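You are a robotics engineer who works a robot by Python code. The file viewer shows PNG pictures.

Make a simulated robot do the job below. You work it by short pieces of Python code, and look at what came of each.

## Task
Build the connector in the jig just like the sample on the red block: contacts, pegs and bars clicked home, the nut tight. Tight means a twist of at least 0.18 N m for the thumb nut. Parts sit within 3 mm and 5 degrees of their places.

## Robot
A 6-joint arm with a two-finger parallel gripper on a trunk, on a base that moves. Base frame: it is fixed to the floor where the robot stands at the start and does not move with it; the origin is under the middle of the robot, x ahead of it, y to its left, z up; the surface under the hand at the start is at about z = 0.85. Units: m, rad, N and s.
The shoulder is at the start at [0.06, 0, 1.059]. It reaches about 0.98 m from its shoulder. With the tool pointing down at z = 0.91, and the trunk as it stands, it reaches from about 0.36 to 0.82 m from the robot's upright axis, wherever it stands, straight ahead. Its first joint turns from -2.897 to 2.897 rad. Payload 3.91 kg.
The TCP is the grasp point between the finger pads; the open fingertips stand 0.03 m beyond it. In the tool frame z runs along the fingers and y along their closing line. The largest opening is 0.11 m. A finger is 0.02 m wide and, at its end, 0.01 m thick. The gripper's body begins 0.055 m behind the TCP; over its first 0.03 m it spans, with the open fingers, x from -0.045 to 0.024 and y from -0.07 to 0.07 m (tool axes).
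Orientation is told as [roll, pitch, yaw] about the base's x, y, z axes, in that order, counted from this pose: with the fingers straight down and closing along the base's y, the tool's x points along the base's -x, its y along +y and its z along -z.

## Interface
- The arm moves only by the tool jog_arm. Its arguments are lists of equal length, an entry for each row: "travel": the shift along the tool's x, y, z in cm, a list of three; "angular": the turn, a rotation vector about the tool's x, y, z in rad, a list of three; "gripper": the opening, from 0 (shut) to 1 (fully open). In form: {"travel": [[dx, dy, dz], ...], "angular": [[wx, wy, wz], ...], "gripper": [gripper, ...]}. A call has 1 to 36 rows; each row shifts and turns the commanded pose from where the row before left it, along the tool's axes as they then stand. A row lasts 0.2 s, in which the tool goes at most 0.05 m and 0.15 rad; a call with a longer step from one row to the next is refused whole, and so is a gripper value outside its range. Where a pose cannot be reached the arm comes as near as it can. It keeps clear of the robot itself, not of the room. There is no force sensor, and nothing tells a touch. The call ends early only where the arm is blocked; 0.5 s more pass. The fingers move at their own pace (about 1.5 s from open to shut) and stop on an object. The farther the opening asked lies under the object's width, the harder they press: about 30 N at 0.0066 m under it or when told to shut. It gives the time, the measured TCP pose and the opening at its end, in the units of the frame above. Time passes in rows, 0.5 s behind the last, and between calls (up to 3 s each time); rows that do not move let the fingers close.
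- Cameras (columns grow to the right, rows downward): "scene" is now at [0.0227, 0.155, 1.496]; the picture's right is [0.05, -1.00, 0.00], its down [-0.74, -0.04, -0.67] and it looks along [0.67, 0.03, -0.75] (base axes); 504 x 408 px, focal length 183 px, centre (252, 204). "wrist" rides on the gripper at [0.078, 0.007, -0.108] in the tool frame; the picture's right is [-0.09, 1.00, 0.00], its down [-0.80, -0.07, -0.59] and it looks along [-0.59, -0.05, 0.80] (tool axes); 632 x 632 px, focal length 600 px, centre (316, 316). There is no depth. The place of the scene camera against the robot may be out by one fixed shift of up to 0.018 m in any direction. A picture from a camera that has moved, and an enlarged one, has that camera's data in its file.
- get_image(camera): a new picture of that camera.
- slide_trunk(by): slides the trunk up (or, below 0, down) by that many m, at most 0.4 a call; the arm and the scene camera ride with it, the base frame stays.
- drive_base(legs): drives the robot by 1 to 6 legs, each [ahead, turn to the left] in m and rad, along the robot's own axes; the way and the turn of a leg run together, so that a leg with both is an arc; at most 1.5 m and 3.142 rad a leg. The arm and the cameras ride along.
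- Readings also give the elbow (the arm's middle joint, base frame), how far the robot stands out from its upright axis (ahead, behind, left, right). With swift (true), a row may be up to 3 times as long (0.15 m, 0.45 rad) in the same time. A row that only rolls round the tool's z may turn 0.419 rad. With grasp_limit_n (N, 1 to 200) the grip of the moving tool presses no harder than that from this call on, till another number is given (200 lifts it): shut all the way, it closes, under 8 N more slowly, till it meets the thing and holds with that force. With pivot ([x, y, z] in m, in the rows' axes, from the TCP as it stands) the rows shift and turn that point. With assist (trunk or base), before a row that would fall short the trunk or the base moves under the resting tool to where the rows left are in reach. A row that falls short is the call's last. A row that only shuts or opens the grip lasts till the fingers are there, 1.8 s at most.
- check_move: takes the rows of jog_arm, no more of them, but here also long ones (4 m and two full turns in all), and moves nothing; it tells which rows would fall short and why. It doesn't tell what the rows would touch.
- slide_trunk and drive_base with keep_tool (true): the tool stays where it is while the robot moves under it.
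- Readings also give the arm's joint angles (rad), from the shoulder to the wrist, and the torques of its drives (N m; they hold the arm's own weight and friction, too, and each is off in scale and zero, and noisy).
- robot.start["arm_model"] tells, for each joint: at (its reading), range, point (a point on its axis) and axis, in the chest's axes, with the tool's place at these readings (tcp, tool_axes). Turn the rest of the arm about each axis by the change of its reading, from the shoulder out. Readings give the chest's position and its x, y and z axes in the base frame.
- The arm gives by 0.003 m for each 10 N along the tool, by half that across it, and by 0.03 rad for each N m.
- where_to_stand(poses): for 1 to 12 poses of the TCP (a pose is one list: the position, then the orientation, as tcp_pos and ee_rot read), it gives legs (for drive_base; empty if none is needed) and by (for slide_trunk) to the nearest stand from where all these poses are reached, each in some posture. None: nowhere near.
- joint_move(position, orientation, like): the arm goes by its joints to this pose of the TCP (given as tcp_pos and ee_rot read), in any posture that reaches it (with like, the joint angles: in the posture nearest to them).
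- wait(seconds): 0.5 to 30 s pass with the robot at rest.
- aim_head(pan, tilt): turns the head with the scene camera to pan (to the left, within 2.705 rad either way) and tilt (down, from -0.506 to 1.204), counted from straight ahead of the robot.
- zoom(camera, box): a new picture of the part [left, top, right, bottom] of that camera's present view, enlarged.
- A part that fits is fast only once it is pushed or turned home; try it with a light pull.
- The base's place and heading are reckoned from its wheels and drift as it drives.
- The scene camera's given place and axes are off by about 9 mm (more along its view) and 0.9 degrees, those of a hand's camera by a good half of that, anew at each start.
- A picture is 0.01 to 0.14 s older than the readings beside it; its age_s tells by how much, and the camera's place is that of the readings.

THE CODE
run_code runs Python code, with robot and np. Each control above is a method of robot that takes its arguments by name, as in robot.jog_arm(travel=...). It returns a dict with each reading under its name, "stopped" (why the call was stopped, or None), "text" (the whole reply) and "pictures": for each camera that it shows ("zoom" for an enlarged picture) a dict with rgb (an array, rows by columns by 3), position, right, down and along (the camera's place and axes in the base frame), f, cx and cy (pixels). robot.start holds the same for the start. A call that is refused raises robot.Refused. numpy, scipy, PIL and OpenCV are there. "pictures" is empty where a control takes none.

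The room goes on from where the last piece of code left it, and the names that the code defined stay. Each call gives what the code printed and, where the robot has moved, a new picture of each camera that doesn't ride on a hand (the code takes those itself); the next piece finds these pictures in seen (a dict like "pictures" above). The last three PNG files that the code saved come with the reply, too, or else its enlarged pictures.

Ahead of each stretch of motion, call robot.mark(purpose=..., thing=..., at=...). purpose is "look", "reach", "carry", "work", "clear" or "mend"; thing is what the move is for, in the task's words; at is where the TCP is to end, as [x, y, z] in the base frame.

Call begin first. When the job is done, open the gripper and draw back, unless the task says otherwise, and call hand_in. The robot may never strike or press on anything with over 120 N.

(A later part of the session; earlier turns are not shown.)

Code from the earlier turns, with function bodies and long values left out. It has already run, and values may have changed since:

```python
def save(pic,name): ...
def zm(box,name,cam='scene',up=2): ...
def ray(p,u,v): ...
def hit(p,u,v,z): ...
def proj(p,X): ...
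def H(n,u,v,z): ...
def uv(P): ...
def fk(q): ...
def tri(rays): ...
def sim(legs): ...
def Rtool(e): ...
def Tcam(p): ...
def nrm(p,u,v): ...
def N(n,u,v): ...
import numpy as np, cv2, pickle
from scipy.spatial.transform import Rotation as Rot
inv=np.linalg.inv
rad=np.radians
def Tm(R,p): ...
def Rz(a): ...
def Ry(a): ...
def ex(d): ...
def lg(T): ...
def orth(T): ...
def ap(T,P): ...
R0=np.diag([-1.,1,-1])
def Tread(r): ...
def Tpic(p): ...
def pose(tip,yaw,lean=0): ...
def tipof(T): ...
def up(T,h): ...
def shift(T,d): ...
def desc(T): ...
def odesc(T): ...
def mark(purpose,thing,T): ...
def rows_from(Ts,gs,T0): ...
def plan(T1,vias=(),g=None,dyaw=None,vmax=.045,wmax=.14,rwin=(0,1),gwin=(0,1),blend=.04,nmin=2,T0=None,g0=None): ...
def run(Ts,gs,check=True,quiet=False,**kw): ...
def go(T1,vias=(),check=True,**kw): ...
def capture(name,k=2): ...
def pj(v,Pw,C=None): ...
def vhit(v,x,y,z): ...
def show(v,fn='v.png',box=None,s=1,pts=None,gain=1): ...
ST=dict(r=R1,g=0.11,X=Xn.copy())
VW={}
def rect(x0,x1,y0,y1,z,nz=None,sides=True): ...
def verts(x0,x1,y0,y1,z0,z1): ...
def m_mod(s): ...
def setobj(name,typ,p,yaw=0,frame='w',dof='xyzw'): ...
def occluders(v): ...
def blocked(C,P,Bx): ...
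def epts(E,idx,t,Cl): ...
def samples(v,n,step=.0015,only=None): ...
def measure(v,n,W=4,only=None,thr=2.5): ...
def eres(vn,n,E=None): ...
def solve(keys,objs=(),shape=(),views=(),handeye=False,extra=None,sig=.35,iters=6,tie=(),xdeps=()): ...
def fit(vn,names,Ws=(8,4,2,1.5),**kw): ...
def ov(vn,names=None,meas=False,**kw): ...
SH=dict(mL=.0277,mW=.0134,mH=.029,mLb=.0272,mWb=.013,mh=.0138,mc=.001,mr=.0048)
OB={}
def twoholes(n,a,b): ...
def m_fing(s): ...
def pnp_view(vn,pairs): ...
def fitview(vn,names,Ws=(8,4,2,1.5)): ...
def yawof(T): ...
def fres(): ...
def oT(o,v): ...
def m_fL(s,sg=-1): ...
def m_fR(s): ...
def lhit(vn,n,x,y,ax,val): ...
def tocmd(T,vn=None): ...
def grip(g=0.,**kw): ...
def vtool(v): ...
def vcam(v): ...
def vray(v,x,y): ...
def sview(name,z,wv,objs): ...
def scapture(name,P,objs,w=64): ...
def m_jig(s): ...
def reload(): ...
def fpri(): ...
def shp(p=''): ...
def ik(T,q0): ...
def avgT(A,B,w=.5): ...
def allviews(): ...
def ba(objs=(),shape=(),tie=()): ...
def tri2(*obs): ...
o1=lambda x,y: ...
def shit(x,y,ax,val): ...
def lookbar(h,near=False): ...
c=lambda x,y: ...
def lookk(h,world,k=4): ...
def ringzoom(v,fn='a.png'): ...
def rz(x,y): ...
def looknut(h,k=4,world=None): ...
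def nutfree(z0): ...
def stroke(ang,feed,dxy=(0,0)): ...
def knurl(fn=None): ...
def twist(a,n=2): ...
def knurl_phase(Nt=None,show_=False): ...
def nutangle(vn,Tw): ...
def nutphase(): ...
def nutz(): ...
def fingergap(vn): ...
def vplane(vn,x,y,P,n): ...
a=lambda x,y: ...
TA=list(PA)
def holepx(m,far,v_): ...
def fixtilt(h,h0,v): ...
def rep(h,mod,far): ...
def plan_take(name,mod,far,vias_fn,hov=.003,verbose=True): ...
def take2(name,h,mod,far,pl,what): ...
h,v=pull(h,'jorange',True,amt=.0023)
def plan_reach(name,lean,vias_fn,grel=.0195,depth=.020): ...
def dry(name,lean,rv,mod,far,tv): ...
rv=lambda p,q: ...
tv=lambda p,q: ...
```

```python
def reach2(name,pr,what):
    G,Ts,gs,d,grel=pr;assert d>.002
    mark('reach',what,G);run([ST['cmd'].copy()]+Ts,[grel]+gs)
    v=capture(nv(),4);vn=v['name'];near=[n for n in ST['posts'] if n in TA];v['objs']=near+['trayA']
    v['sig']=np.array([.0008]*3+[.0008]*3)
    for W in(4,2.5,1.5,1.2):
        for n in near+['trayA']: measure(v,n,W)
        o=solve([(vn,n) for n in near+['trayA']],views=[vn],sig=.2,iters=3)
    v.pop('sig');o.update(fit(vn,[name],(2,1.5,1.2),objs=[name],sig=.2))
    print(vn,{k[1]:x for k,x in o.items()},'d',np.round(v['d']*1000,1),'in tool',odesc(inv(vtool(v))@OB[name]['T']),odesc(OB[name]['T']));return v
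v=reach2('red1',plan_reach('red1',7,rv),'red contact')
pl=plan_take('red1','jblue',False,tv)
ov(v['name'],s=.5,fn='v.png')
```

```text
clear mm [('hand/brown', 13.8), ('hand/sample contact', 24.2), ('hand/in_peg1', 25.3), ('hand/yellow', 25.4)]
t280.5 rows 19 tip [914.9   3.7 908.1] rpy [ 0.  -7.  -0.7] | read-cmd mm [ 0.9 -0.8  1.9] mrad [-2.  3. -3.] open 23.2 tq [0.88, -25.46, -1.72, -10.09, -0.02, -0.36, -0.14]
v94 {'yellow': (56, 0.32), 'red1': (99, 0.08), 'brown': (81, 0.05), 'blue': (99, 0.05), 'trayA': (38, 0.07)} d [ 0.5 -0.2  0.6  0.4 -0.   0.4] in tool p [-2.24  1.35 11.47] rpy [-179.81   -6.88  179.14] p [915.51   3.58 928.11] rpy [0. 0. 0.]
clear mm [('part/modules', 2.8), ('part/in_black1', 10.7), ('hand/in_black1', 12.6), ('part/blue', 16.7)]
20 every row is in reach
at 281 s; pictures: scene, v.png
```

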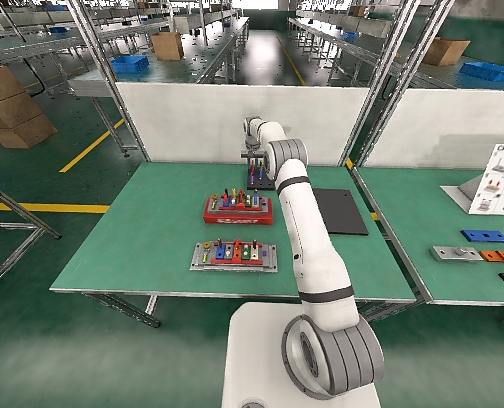

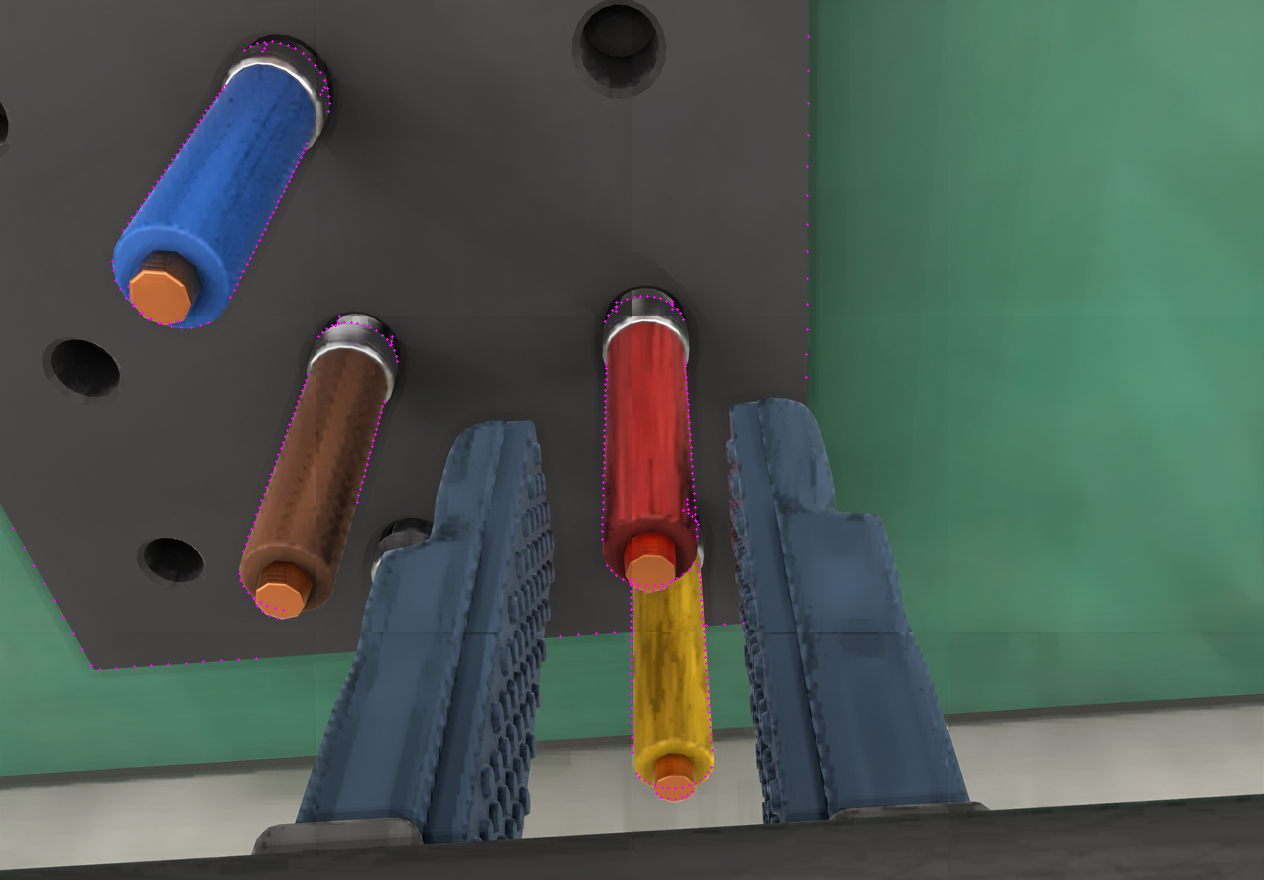

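```python
def take2(name,h,mod,far,tv,what):
    pl=plan_take(name,mod,far,tv);Th,y,Hv,Ts,gs,d=pl;assert d>.0025
    r=centre_grip(y*.85,.0195);assert .008<r['opening']<.0145,r['opening']
    hold(h,'con',Th.copy(),dof='xy');ST['posts'].remove(name)
    Ts,gs=tailed(Hv,tv(tipof(ST['cmd']),tipof(Hv)),blend=.04,tail=(.003,2))
    mark('carry',what,up(Hv,-.024));run(Ts,gs)
    return lookp(h,mod,far)
tv=lambda p,q:[p+[0,0,.072],[.82,-.035,1.018],[.66,-.078,1.035],[q[0],q[1],1.04]]
h,v=take2('red1','hcd0','jblue',False,tv,'red contact')
ov(v['name'],s=.5,fn='v.png')
```

```text
clear mm [('part/modules', 2.8), ('part/in_black1', 11.9), ('hand/in_black1', 12.6), ('part/in_peg3', 18.5)]
20 every row is in reach
t281.4 rows 2 tip [914.9   4.8 908.1] rpy [ 0.  -7.  -0.7] | read-cmd mm [ 0.3 -1.9  0.8] mrad [ 0.  1. -3.] open 10.0 tq [1.02, -25.25, -1.75, -9.78, -0.06, -0.28, -0.13]
t285.8 rows 20 tip [432.9 111.4 954.1] rpy [ 0.   -6.88 -0.7 ] | read-cmd mm [-0.7 -0.3  1.1] mrad [-1.  2. -4.] open 10.0 tq [1.14, -9.98, -1.78, -8.0, -0.06, -0.17, -0.13]
v95 [(121, 0.08), (134, 0.41), (139, 0.22), (127, 0.52), (57, 0.38), {('v95', 'hcd1'): (95, 0.24)}] true-cmd [-0.24 -0.51  1.67]
  in hand p [-2.06  0.08 11.47] rpy [180.    -6.88 180.  ] | top-hole [-0.4  -0.41 81.75] tip-hole [-0.47 -0.49  4.65]
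at 286 s; pictures: scene, v.png
```

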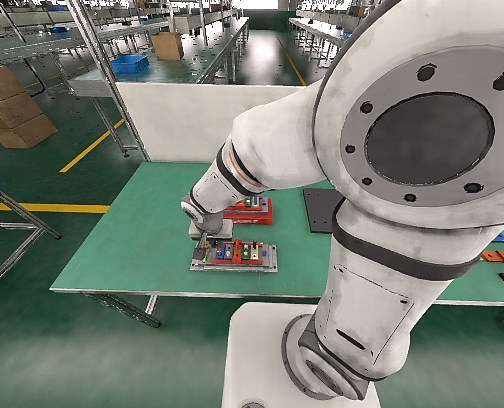

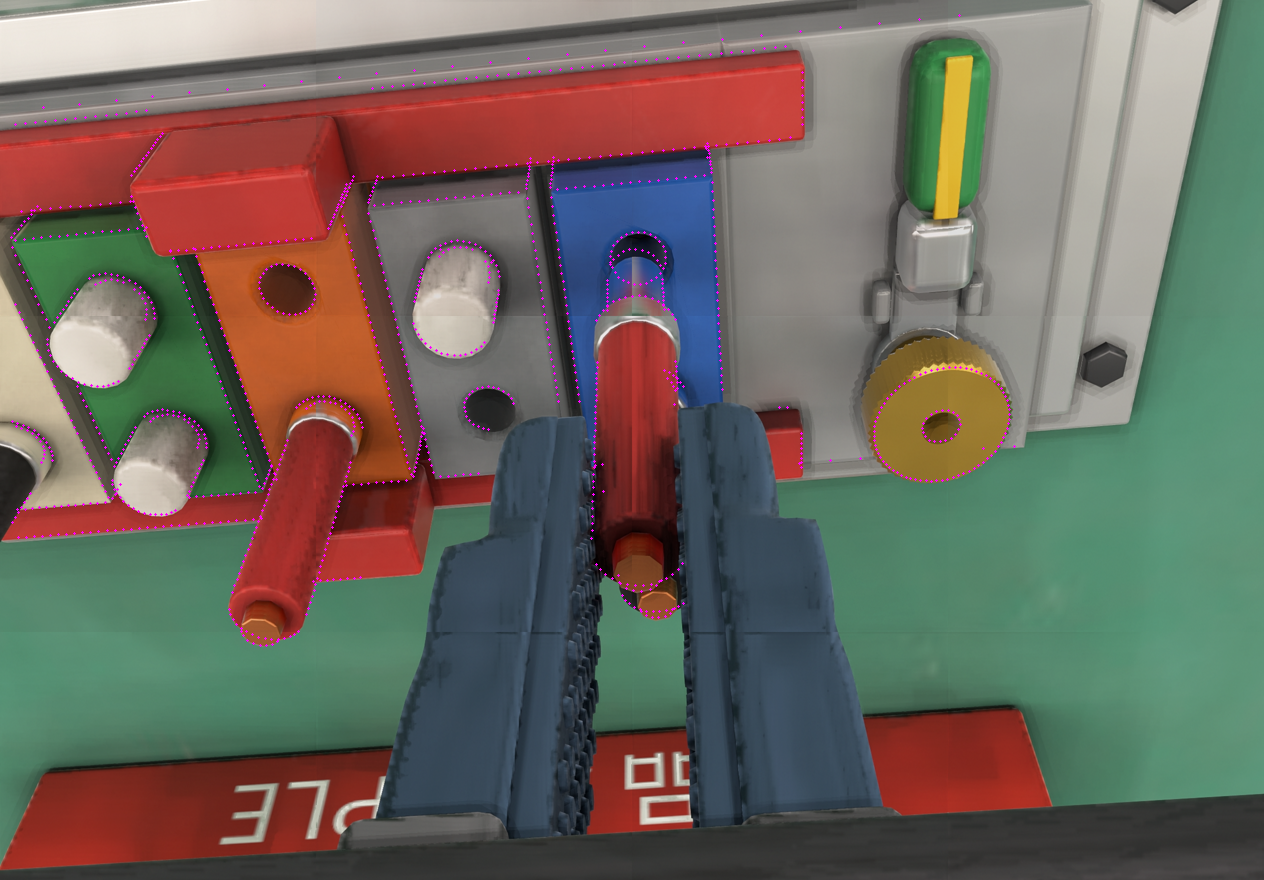

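```python
h,v=enter(h,'jblue',False)
h,v=press(h,'jblue',False,'red contact',over=.0038)
print(height(h,'jblue',False))
ov(v['name'],s=.5,fn='v.png')
```

```text
t287.3 rows 5 tip [433.4 111.9 943.5] rpy [ 0.   -6.88 -0.7 ] | read-cmd mm [0.2 0.1 1.9] mrad [-2.  0. -3.] open 10.0 tq [1.39, -10.26, -1.8, -7.71, -0.03, -0.3, -0.16]
v96 [(107, 0.12), (121, 0.59), (137, 0.1), (105, 0.53), (40, 0.23), {('v96', 'hcd2'): (86, 0.17)}] true-cmd [-0.26 -0.48  1.09]
  in hand p [-2.06  0.08 11.43] rpy [180.    -6.88 180.  ] | top-hole [ 0.01  0.11 70.56] tip-hole [ 0.09  0.06 -6.54]
t288.5 rows 5 tip [433.4 111.9 926.1] rpy [ 0.   -6.88 -0.7 ] | read-cmd mm [ 0.5 -0.2  4.7] mrad [-3. -1. -3.] open 10.0 tq [0.27, -8.45, -1.75, -5.89, -0.05, -0.38, -0.05]
v97 [(91, 0.27), (102, 0.49), (118, 0.11), (98, 0.56), (22, 0.33), {('v97', 'hcd3'): (72, 0.17)}] true-cmd [-0.04 -0.46  4.34]
  in hand p [-2.06  0.08 11.33] rpy [180.    -6.88 180.  ] | top-hole [ 0.22  0.15 56.55] tip-hole [  0.29   0.01 -20.55]
0.05654663939560567
at 289 s; pictures: scene, v.png
```

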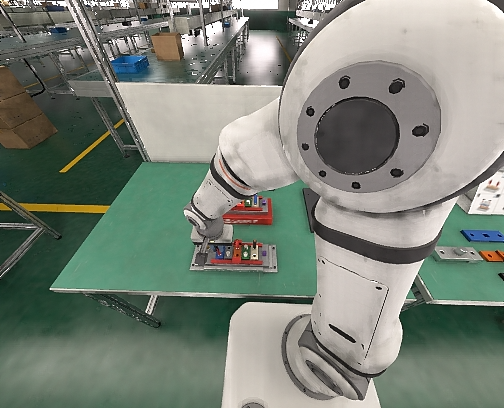

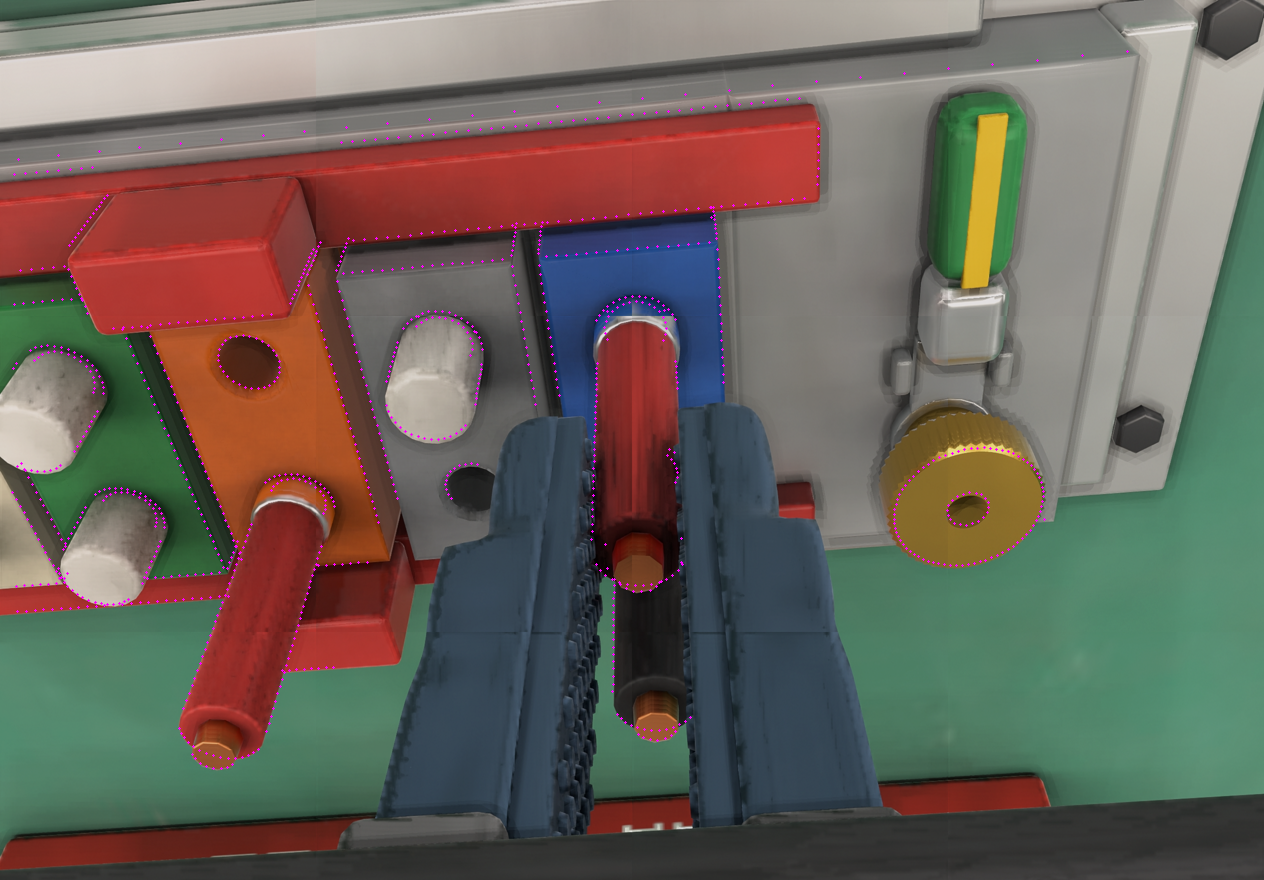

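```python
h,v=pull(h,'jblue',False,amt=.0023)
print(height(h,'jblue',False))
ov(v['name'],s=.5,fn='v.png')
```

```text
t289.3 rows 3 tip [433.4 111.9 932. ] rpy [ 0.   -6.88 -0.7 ] | read-cmd mm [ 1.1  1.  -0.2] mrad [-3.  3. -4.] open 10.0 tq [0.97, -13.41, -1.69, -9.32, -0.19, -0.22, -0.14]
v98 [(95, 0.37), (105, 0.27), (121, 0.2), (98, 0.5), (21, 0.51), {('v98', 'hcd4'): (72, 0.16)}] true-cmd [ 0.45 -0.4  -0.79]
  in hand p [-2.06  0.08 11.33] rpy [180.    -6.88 180.  ] | top-hole [ 0.76  0.24 57.26] tip-hole [  0.62  -0.02 -19.84]
  pull: rose 0.71 mm; background px [-0.23 -2.47]
0.05725694146824756
at 289 s; pictures: scene, v.png
```

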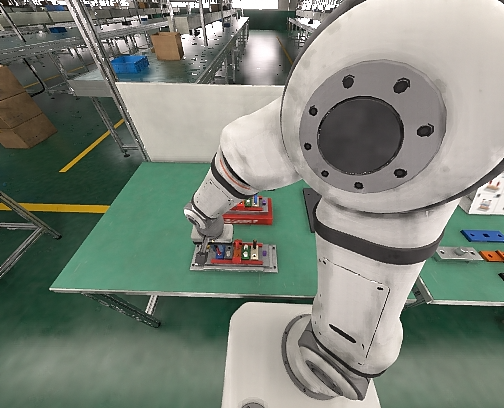

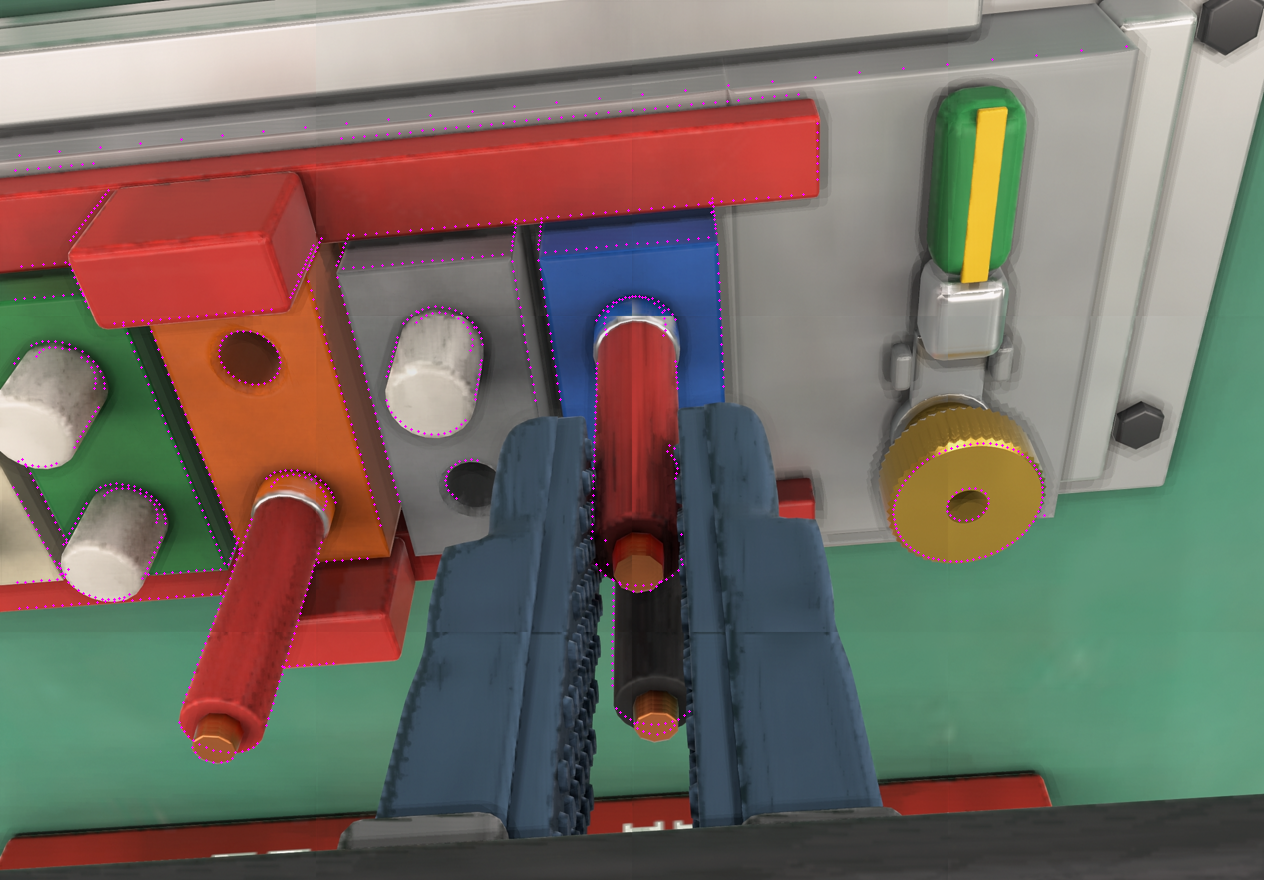

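```python
done('red1','con','jblue',False)
rv=lambda p,q:[[p[0],p[1],1.005],[.66,-.078,1.01],[q[0]-.016,q[1],.968]]
tv=lambda p,q:[p+[0,0,.066],[.83,-.035,1.02],[.66,-.078,1.035],[q[0],q[1],1.045]]
def wd(Ts): 
    return np.round([f(np.linalg.norm([T[:3,3]-T[:3,2]*.205-[.172,-.161,1.059] for T in Ts],axis=1)) for f in (np.min,np.max)],3)
for ln in (13,15):
    dry('yellow',ln,rv,'jgrey',True,tv)
    pr=plan_reach('yellow',ln,rv);print(wd(pr[1]),wd([up(pr[0],.035),shift(pr[0],[-.008,0,.05])]))
show(v,s=.1,fn='v.png')
```

```text
clear mm [('hand/in_black1', 12.1), ('hand/green', 13.8), ('hand/brown', 23.1), ('hand/sample contact', 25.8)]
clear mm [('part/modules', 2.8), ('hand/in_black1', 9.7), ('hand/in_red2', 10.0), ('part/in_peg3', 15.5)]
lean 13 20 21 every row is in reach
clear mm [('hand/in_black1', 12.1), ('hand/green', 13.8), ('hand/brown', 23.1), ('hand/sample contact', 25.8)]
[0.379 0.753] [0.752 0.757]
clear mm [('hand/in_black1', 12.1), ('hand/green', 13.8), ('hand/brown', 22.4), ('hand/in_peg3', 25.9)]
clear mm [('part/modules', 2.8), ('hand/in_black1', 9.7), ('hand/in_red2', 10.0), ('hand/in_red1', 15.3)]
lean 15 20 21 every row is in reach
clear mm [('hand/in_black1', 12.1), ('hand/green', 13.8), ('hand/brown', 22.4), ('hand/in_peg3', 25.9)]
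[0.379 0.745] [0.744 0.749]
at 289 s; pictures: scene, v.png
```

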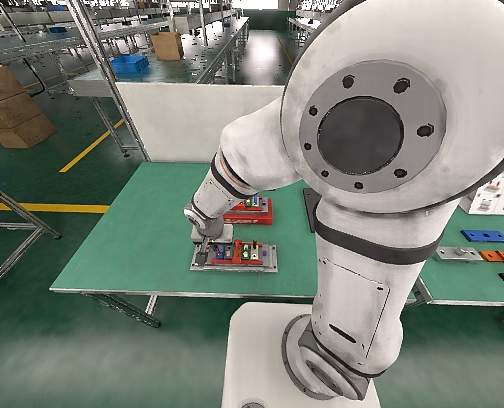

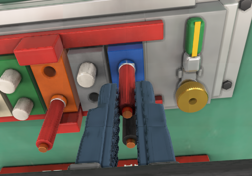

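```python
v=reach2('yellow',plan_reach('yellow',14,rv),'yellow contact')
pl=plan_take('yellow','jgrey',True,tv)
ov(v['name'],s=.5,fn='v.png')
```

```text
clear mm [('hand/in_black1', 12.1), ('hand/green', 13.8), ('hand/brown', 22.7), ('hand/sample contact', 25.8)]
t294.3 rows 21 tip [954.9   3.  908.1] rpy [  0.  -14.   -0.7] | read-cmd mm [ 1.5 -2.5  2. ] mrad [-2.  6. -5.] open 23.0 tq [0.92, -26.01, -1.77, -10.25, -0.06, -0.46, -0.12]
v99 {'yellow': (99, 0.21), 'green': (77, 0.94), 'brown': (99, 0.09), 'trayA': (37, 0.08)} d [ 0.9 -0.4  1.   0.1  0.1  0.3] in tool p [-4.64  3.18 10.68] rpy [-179.67  -13.68  178.97] p [955.44   3.03 928.11] rpy [0. 0. 0.]
clear mm [('part/modules', 2.8), ('hand/in_black1', 9.8), ('hand/in_red2', 10.1), ('part/in_peg3', 15.5)]
20 every row is in reach
at 294 s; pictures: scene, v.png
```

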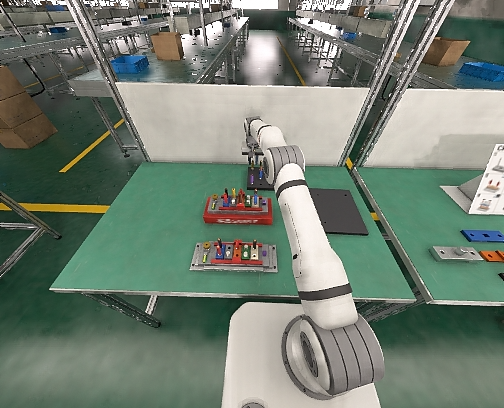

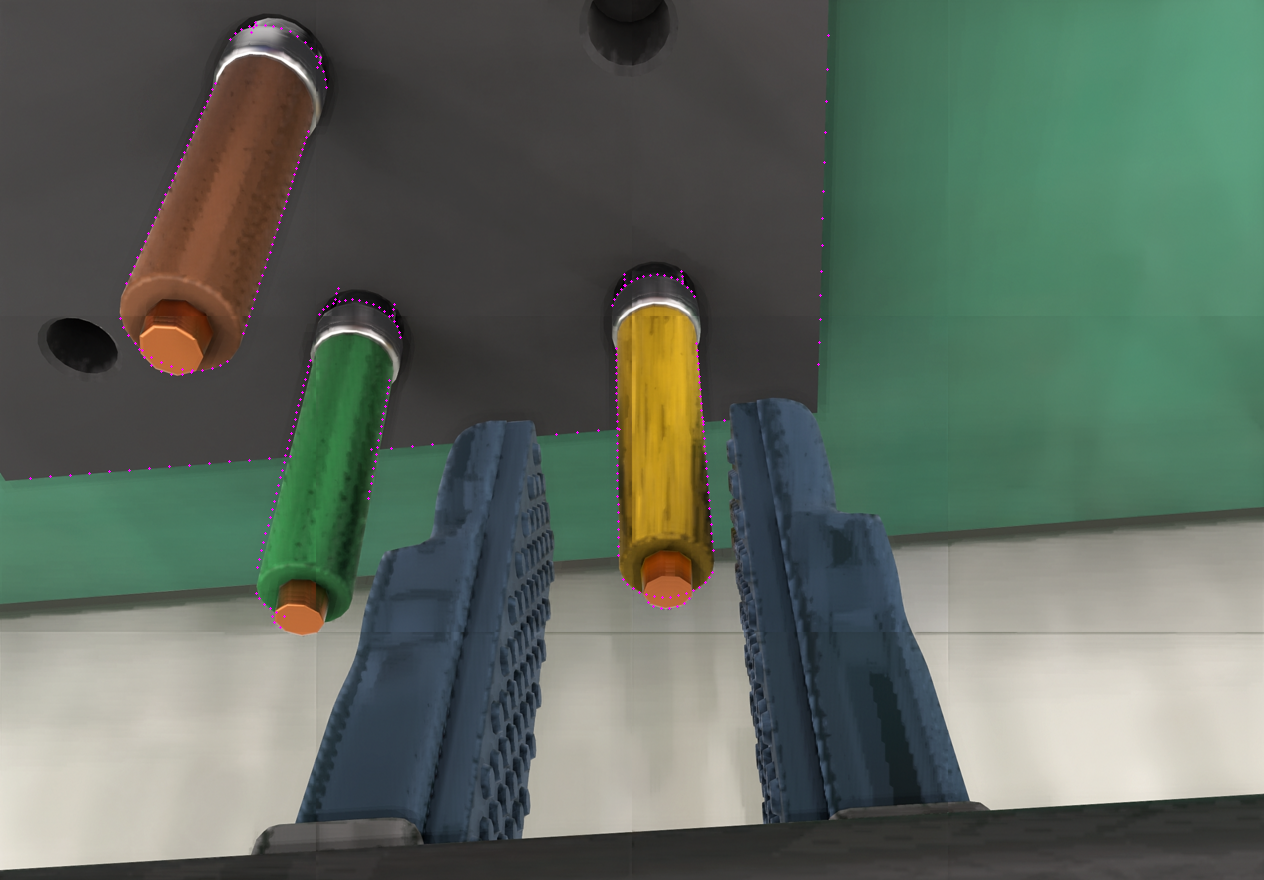

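```python
def take2(name,h,mod,far,tv,what,k=1.0):
    pl=plan_take(name,mod,far,tv);Th,y,Hv,Ts,gs,d=pl;assert d>.0025
    r=centre_grip(y*k,.0195);assert .008<r['opening']<.0145,r['opening']
    hold(h,'con',Th.copy(),dof='xy');ST['posts'].remove(name)
    Ts,gs=tailed(Hv,tv(tipof(ST['cmd']),tipof(Hv)),blend=.04,tail=(.003,2))
    mark('carry',what,up(Hv,-.024));run(Ts,gs)
    return lookp(h,mod,far)
h,v=take2('yellow','hce0','jgrey',True,tv,'yellow contact')
ov(v['name'],s=.5,fn='v.png')
```

```text
clear mm [('part/modules', 2.8), ('hand/in_black1', 9.8), ('hand/in_red2', 10.1), ('part/in_peg3', 15.5)]
20 every row is in reach
t295.0 rows 2 tip [954.9   6.2 908.1] rpy [  0.  -14.   -0.7] | read-cmd mm [ 0.4 -3.2  1. ] mrad [-2.  6. -5.] open 10.3 tq [0.91, -25.6, -1.71, -10.85, 0.01, -0.43, -0.14]
t299.3 rows 20 tip [459.3  81.  952.9] rpy [  0.   -13.68  -0.7 ] | read-cmd mm [-0.3  0.5  2.5] mrad [-2.  1. -5.] open 10.2 tq [0.51, -9.26, -1.67, -7.87, -0.13, -0.2, -0.1]
v100 [(75, 0.16), (112, 0.24), (118, 0.1), (124, 0.93), (102, 0.25), {('v100', 'hce1'): (95, 0.13)}] true-cmd [-1.4  -0.75  2.32]
  in hand p [-4.84 -0.05 10.68] rpy [180.   -13.68 180.  ] | top-hole [-1.22 -0.77 82.47] tip-hole [-1.17 -0.89  5.37]
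at 299 s; pictures: scene, v.png
```

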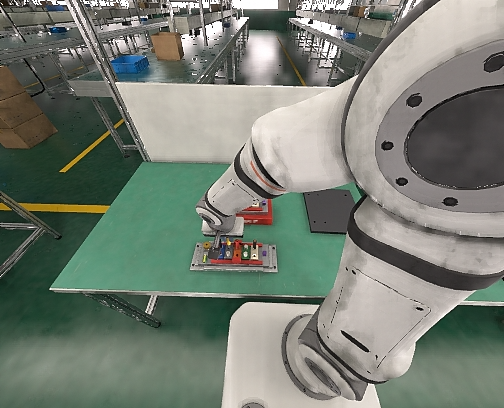

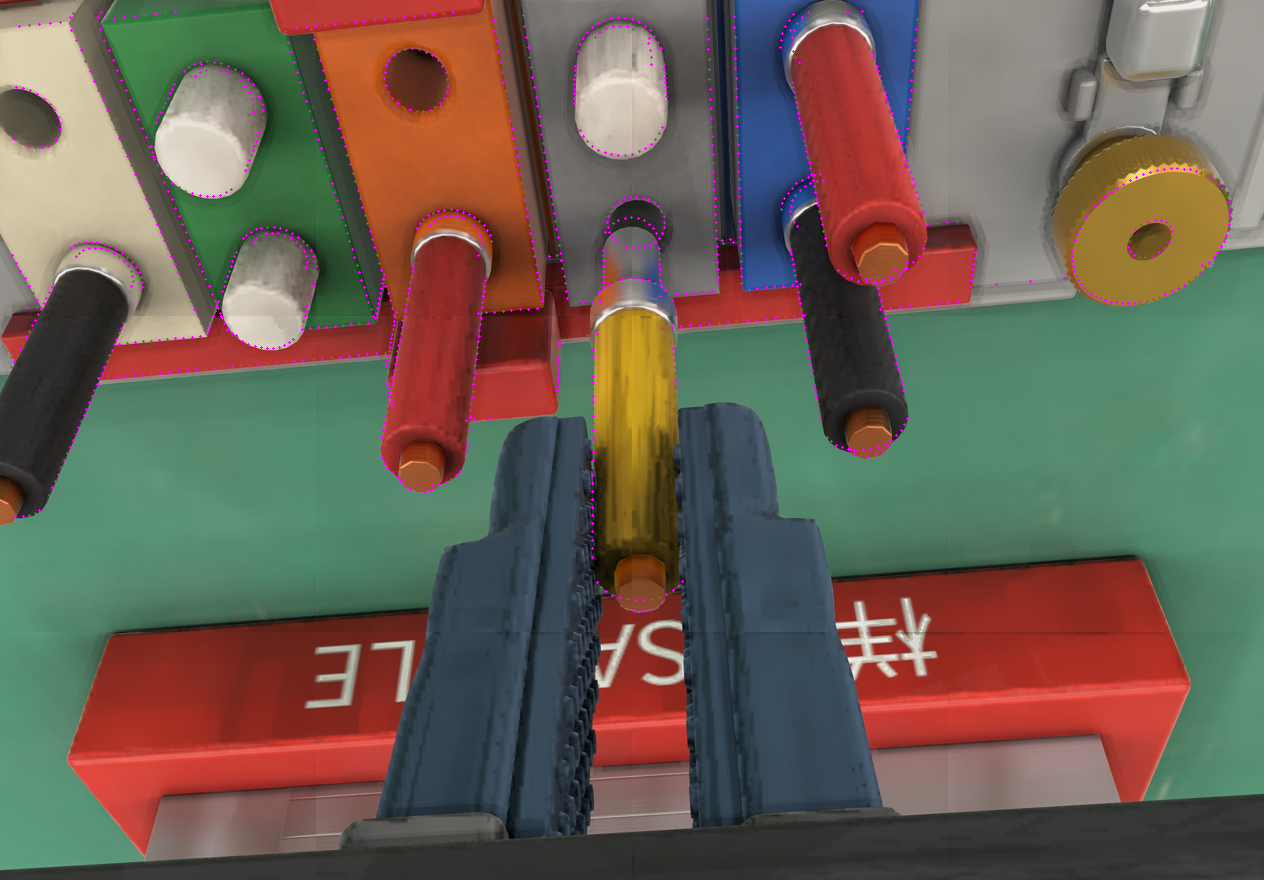

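```python
h,v=enter(h,'jgrey',True)
print(height(h,'jgrey',True))
ov(v['name'],s=.5,fn='v.png')
```

```text
t300.7 rows 5 tip [460.5  81.9 941.6] rpy [  0.   -13.68  -0.7 ] | read-cmd mm [ 0.9 -0.1  1.2] mrad [-2.  1. -5.] open 10.2 tq [0.55, -9.59, -1.75, -7.65, -0.18, -0.35, -0.06]
v101 [(83, 0.16), (119, 0.33), (121, 0.13), (138, 0.75), (82, 0.45), {('v101', 'hce2'): (86, 0.16)}] true-cmd [-0.04 -0.68  1.86]
  in hand p [-4.84 -0.05 10.74] rpy [180.   -13.68 180.  ] | top-hole [ 1.33  0.19 70.58] tip-hole [ 1.34  0.06 -6.52]
0.07057598640835772
at 301 s; pictures: scene, v.png
```

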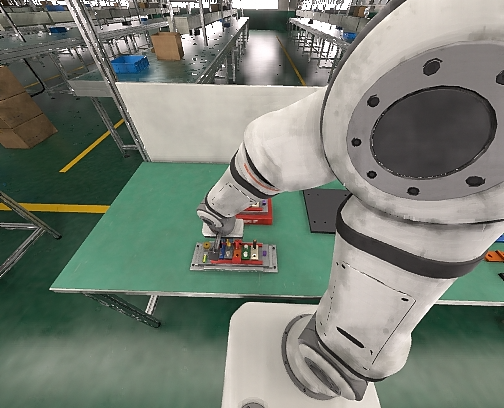

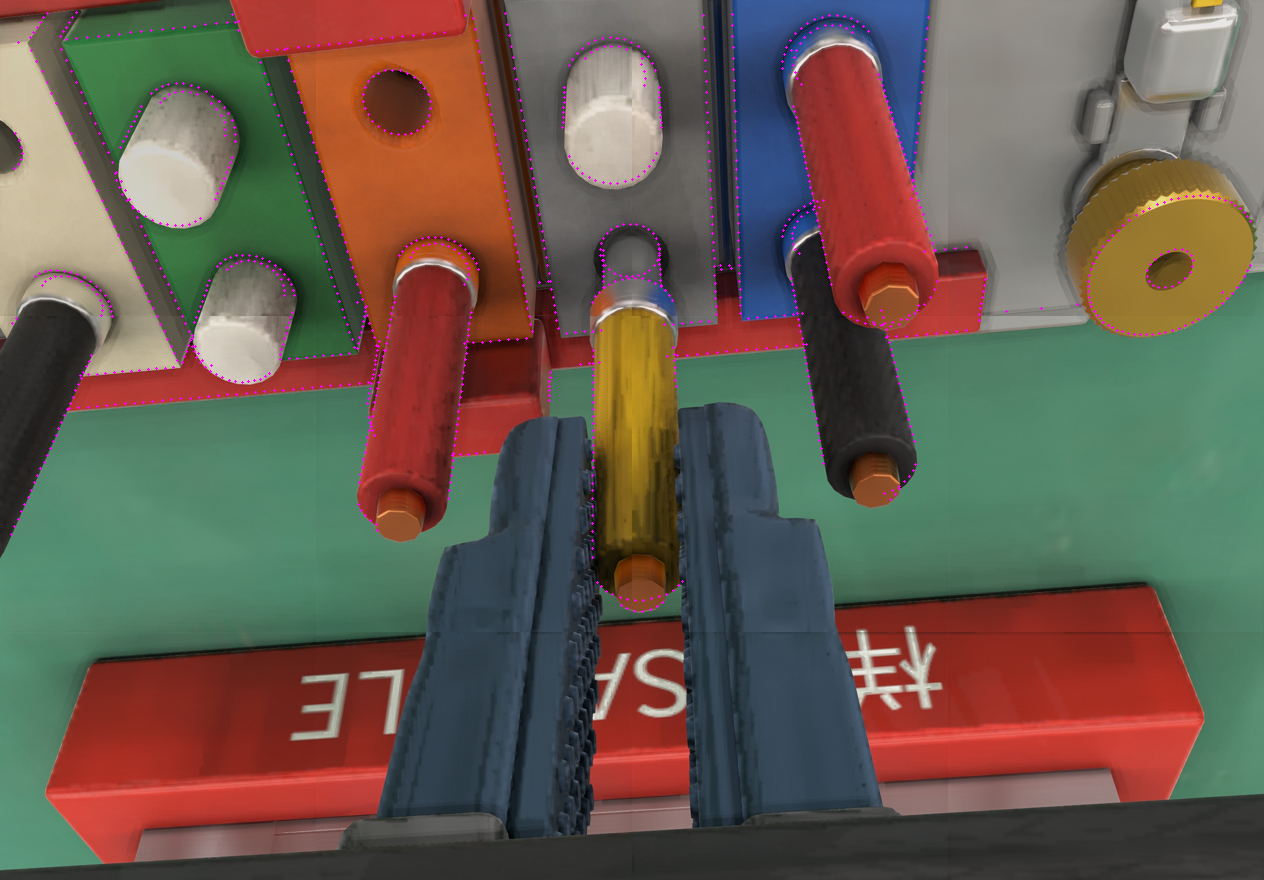

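```python
ov(v['name'],box=[1080,360,1460,760],s=2.5,fn='v.png',gain=1.4)
show(v,box=[1080,360,1460,760],s=2.5,fn='v2.png',gain=1.4)
show(VW['v100'],box=[1080,360,1460,760],s=2.5,fn='v3.png',gain=1.4)
```

```text
at 301 s; pictures: v.png, v2.png, v3.png
```

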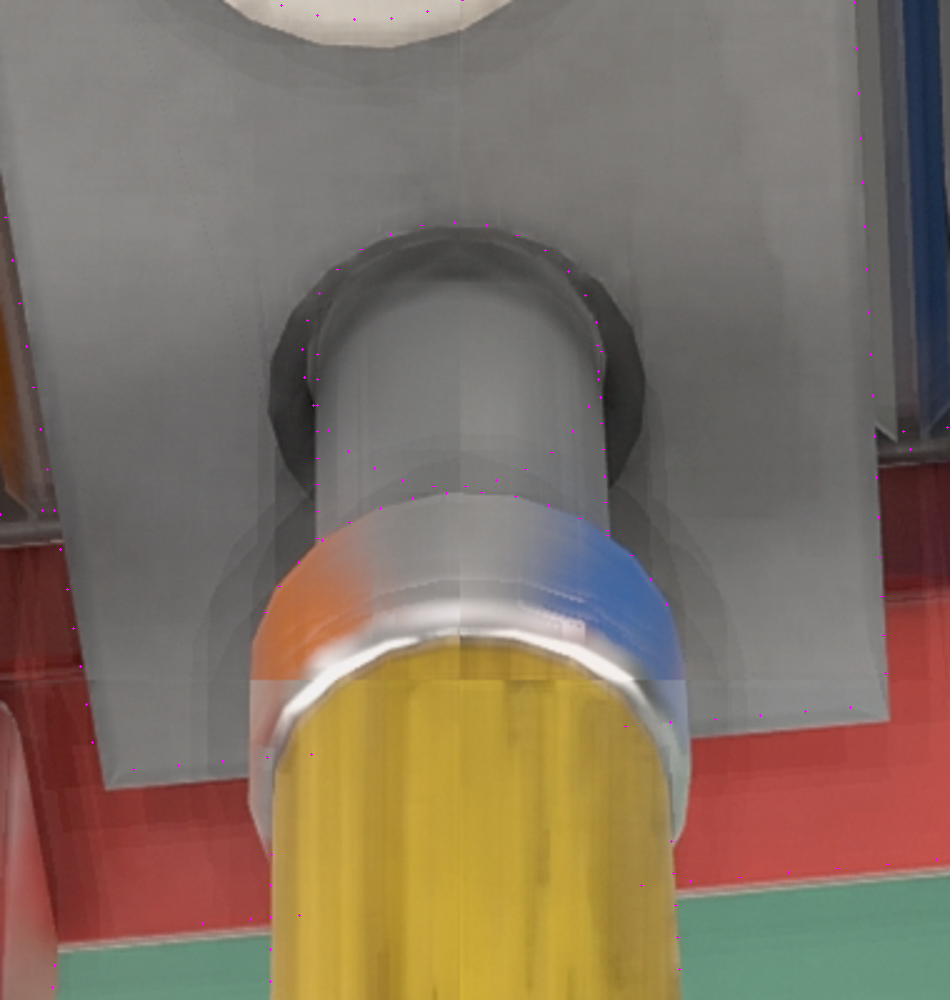

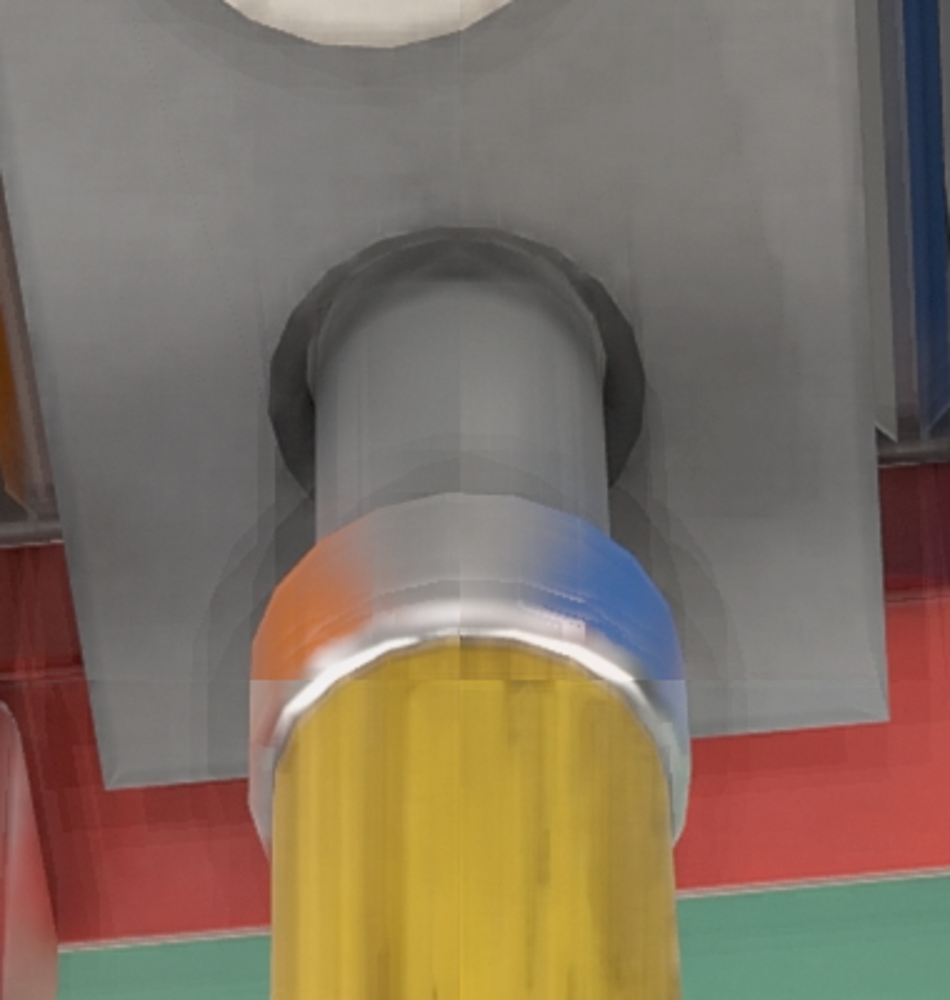

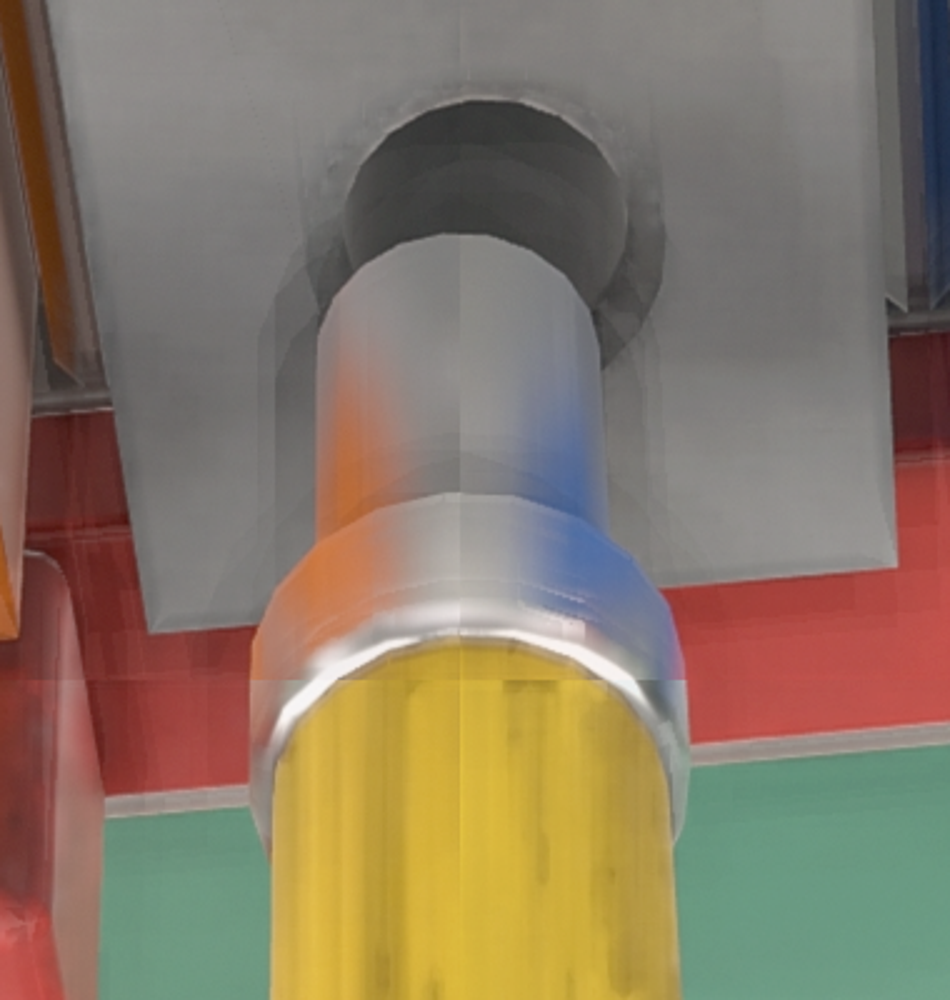

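```python
def press2(h,mod,far,what,over=.004,dxy=(0,0)):
    Hh=.057;z=height(h,mod,far);E=shift(ST['cmd'],[dxy[0],dxy[1],-(z-Hh)])
    mark('work',what,E);line([(up(E,-over),5)])
    return lookp(h,mod,far)
h,v=press2(h,'jgrey',True,'yellow contact',over=.0036,dxy=(-.0006,0))
print(height(h,'jgrey',True))
ov(v['name'],s=.5,fn='v.png')
```

```text
t302.0 rows 5 tip [459.9  81.9 924.4] rpy [  0.   -13.68  -0.7 ] | read-cmd mm [ 0.3 -0.6  6.1] mrad [-2. -1. -5.] open 10.3 tq [0.03, -7.85, -1.73, -4.01, 0.01, -0.4, -0.04]
v102 [(97, 0.14), (129, 0.34), (140, 0.22), (131, 0.67), (69, 0.61), {('v102', 'hce3'): (70, 0.15)}] true-cmd [ 0.22 -0.71  4.91]
  in hand p [-4.84 -0.05 10.81] rpy [180.   -13.68 180.  ] | top-hole [ 1.    0.14 56.39] tip-hole [  1.06   0.07 -20.71]
0.056387196387632676
at 302 s; pictures: scene, v.png
```

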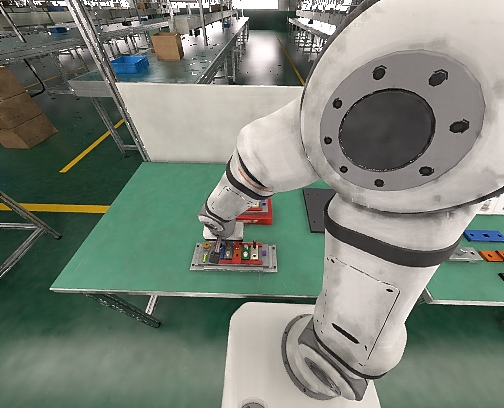

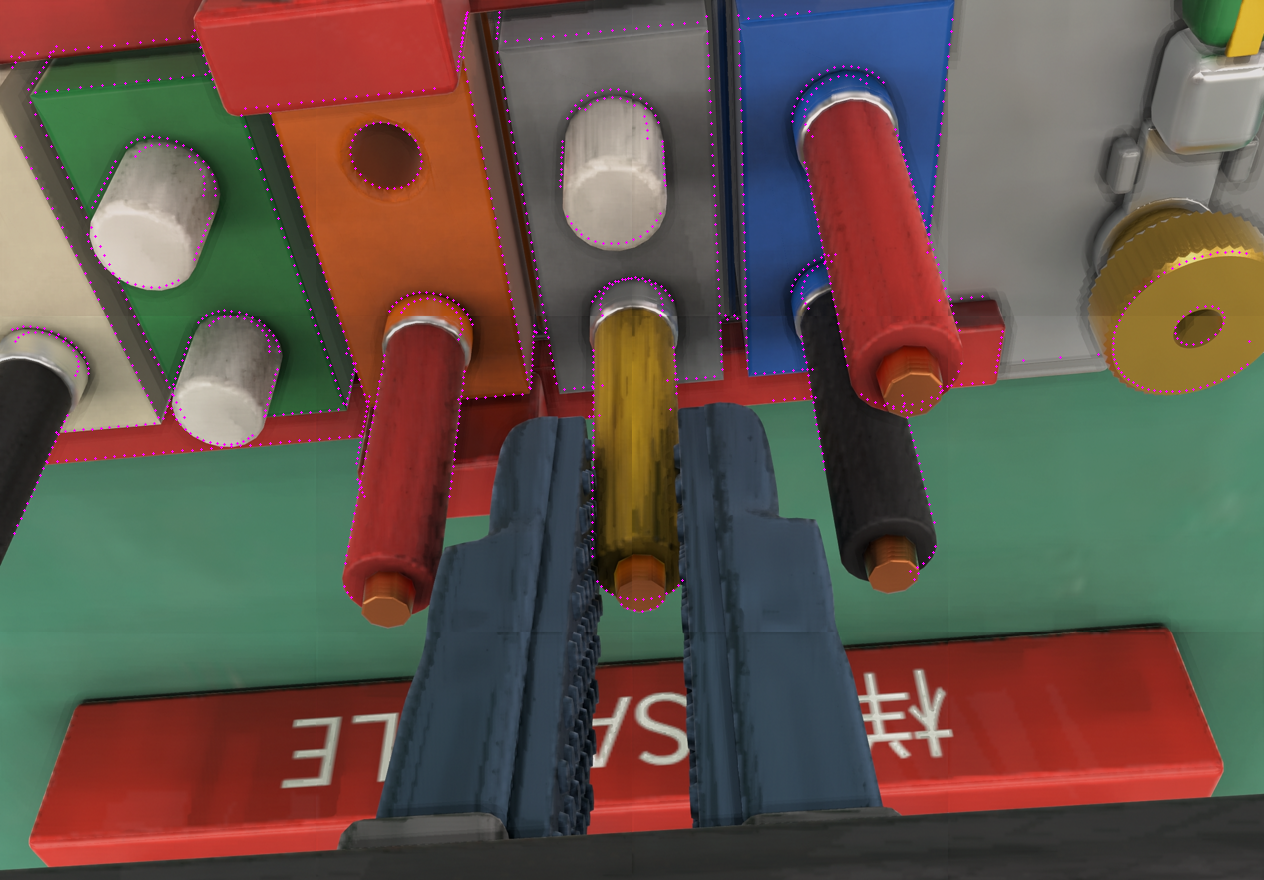

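```python
h,v=pull(h,'jgrey',True,amt=.0021)
print(height(h,'jgrey',True))
ov(v['name'],s=.5,fn='v.png')
```

```text
t302.8 rows 3 tip [459.9  81.9 930.6] rpy [  0.   -13.68  -0.7 ] | read-cmd mm [-0.5  0.2 -0.9] mrad [-2.  1. -5.] open 10.2 tq [1.54, -12.7, -1.65, -8.96, -0.2, -0.26, -0.16]
v103 [(94, 0.11), (128, 0.17), (140, 0.1), (132, 0.85), (69, 0.33), {('v103', 'hce4'): (72, 0.13)}] true-cmd [ 0.28 -0.76 -0.73]
  in hand p [-4.84 -0.05 10.71] rpy [180.   -13.68 180.  ] | top-hole [ 1.07  0.1  57.05] tip-hole [  0.99   0.02 -20.05]
  pull: rose 0.66 mm; background px [ 0.12 -0.88]
0.05705006763839071
at 303 s; pictures: scene, v.png
```

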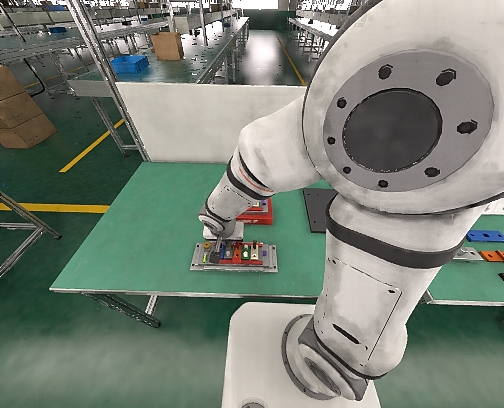

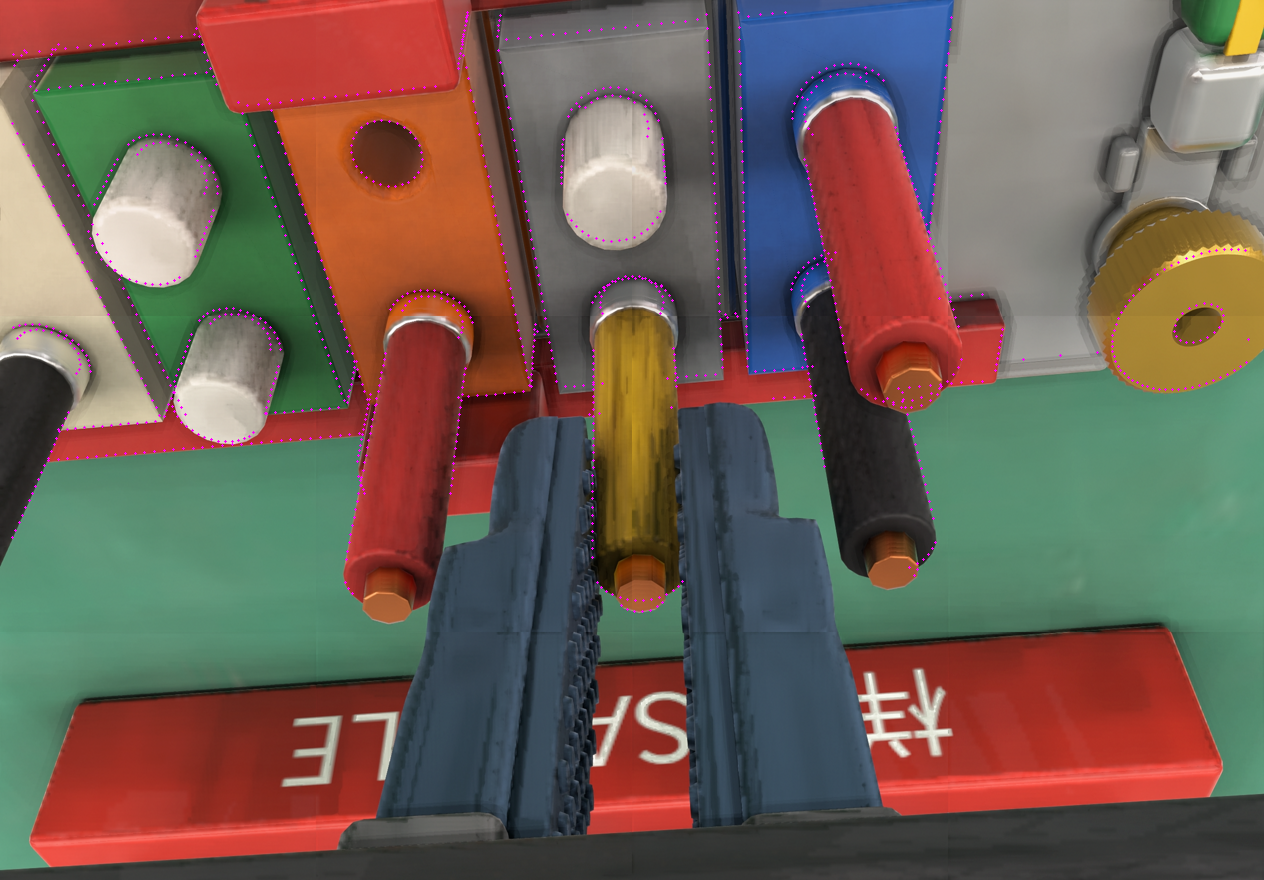

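```python
done('yellow','con','jgrey',True)
rv=lambda p,q:[[p[0],p[1],1.005],[.66,-.078,1.01],[q[0],q[1],.975]]
tv=lambda p,q:[p+[0,0,.078],[.66,-.078,1.035],[q[0],q[1],1.045]]
pr=plan_reach('blue',0,rv,grel=.018)
print([np.round(tipof(T)*1000,1).tolist() for T in pr[1][:5]],np.round(pr[2][:6],4))
v=reach2('blue',pr,'blue contact')
pl=plan_take('blue','jcream',False,tv)
ov(v['name'],s=.5,fn='v.png')
```

```text
clear mm [('hand/in_black1', 2.7), ('hand/in_red2', 4.9), ('hand/in_red1', 9.3), ('hand/brown', 25.4)]
[[459.9, 81.9, 946.2], [461.3, 80.8, 983.8], [488.3, 59.2, 1005.7], [523.1, 31.4, 1006.6], [557.8, 3.6, 1007.4]] [0.018  0.018  0.018  0.0185 0.0194 0.0203]
t307.2 rows 18 tip [874.9 -41.  908.1] rpy [ 0.   0.  -0.7] | read-cmd mm [ 0.2 -1.7  1.1] mrad [ 0.  2. -7.] open 23.9 tq [0.69, -24.59, -1.75, -9.77, -0.03, -0.19, -0.11]
v104 {'purple': (92, 0.11), 'green': (17, 0.33), 'brown': (52, 0.1), 'blue': (102, 0.12), 'trayA': (51, 0.12)} d [-0.1  0.6  0.  -0.3 -0.3  0.1] in tool p [ 0.18  1.19 10.84] rpy [179.97   0.05 178.88] p [875.22 -41.01 928.12] rpy [0. 0. 0.]
clear mm [('part/modules', 2.8), ('hand/in_black2', 11.6), ('part/in_black2', 12.2), ('part/sample', 17.3)]
18 every row is in reach
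at 307 s; pictures: scene, v.png
```

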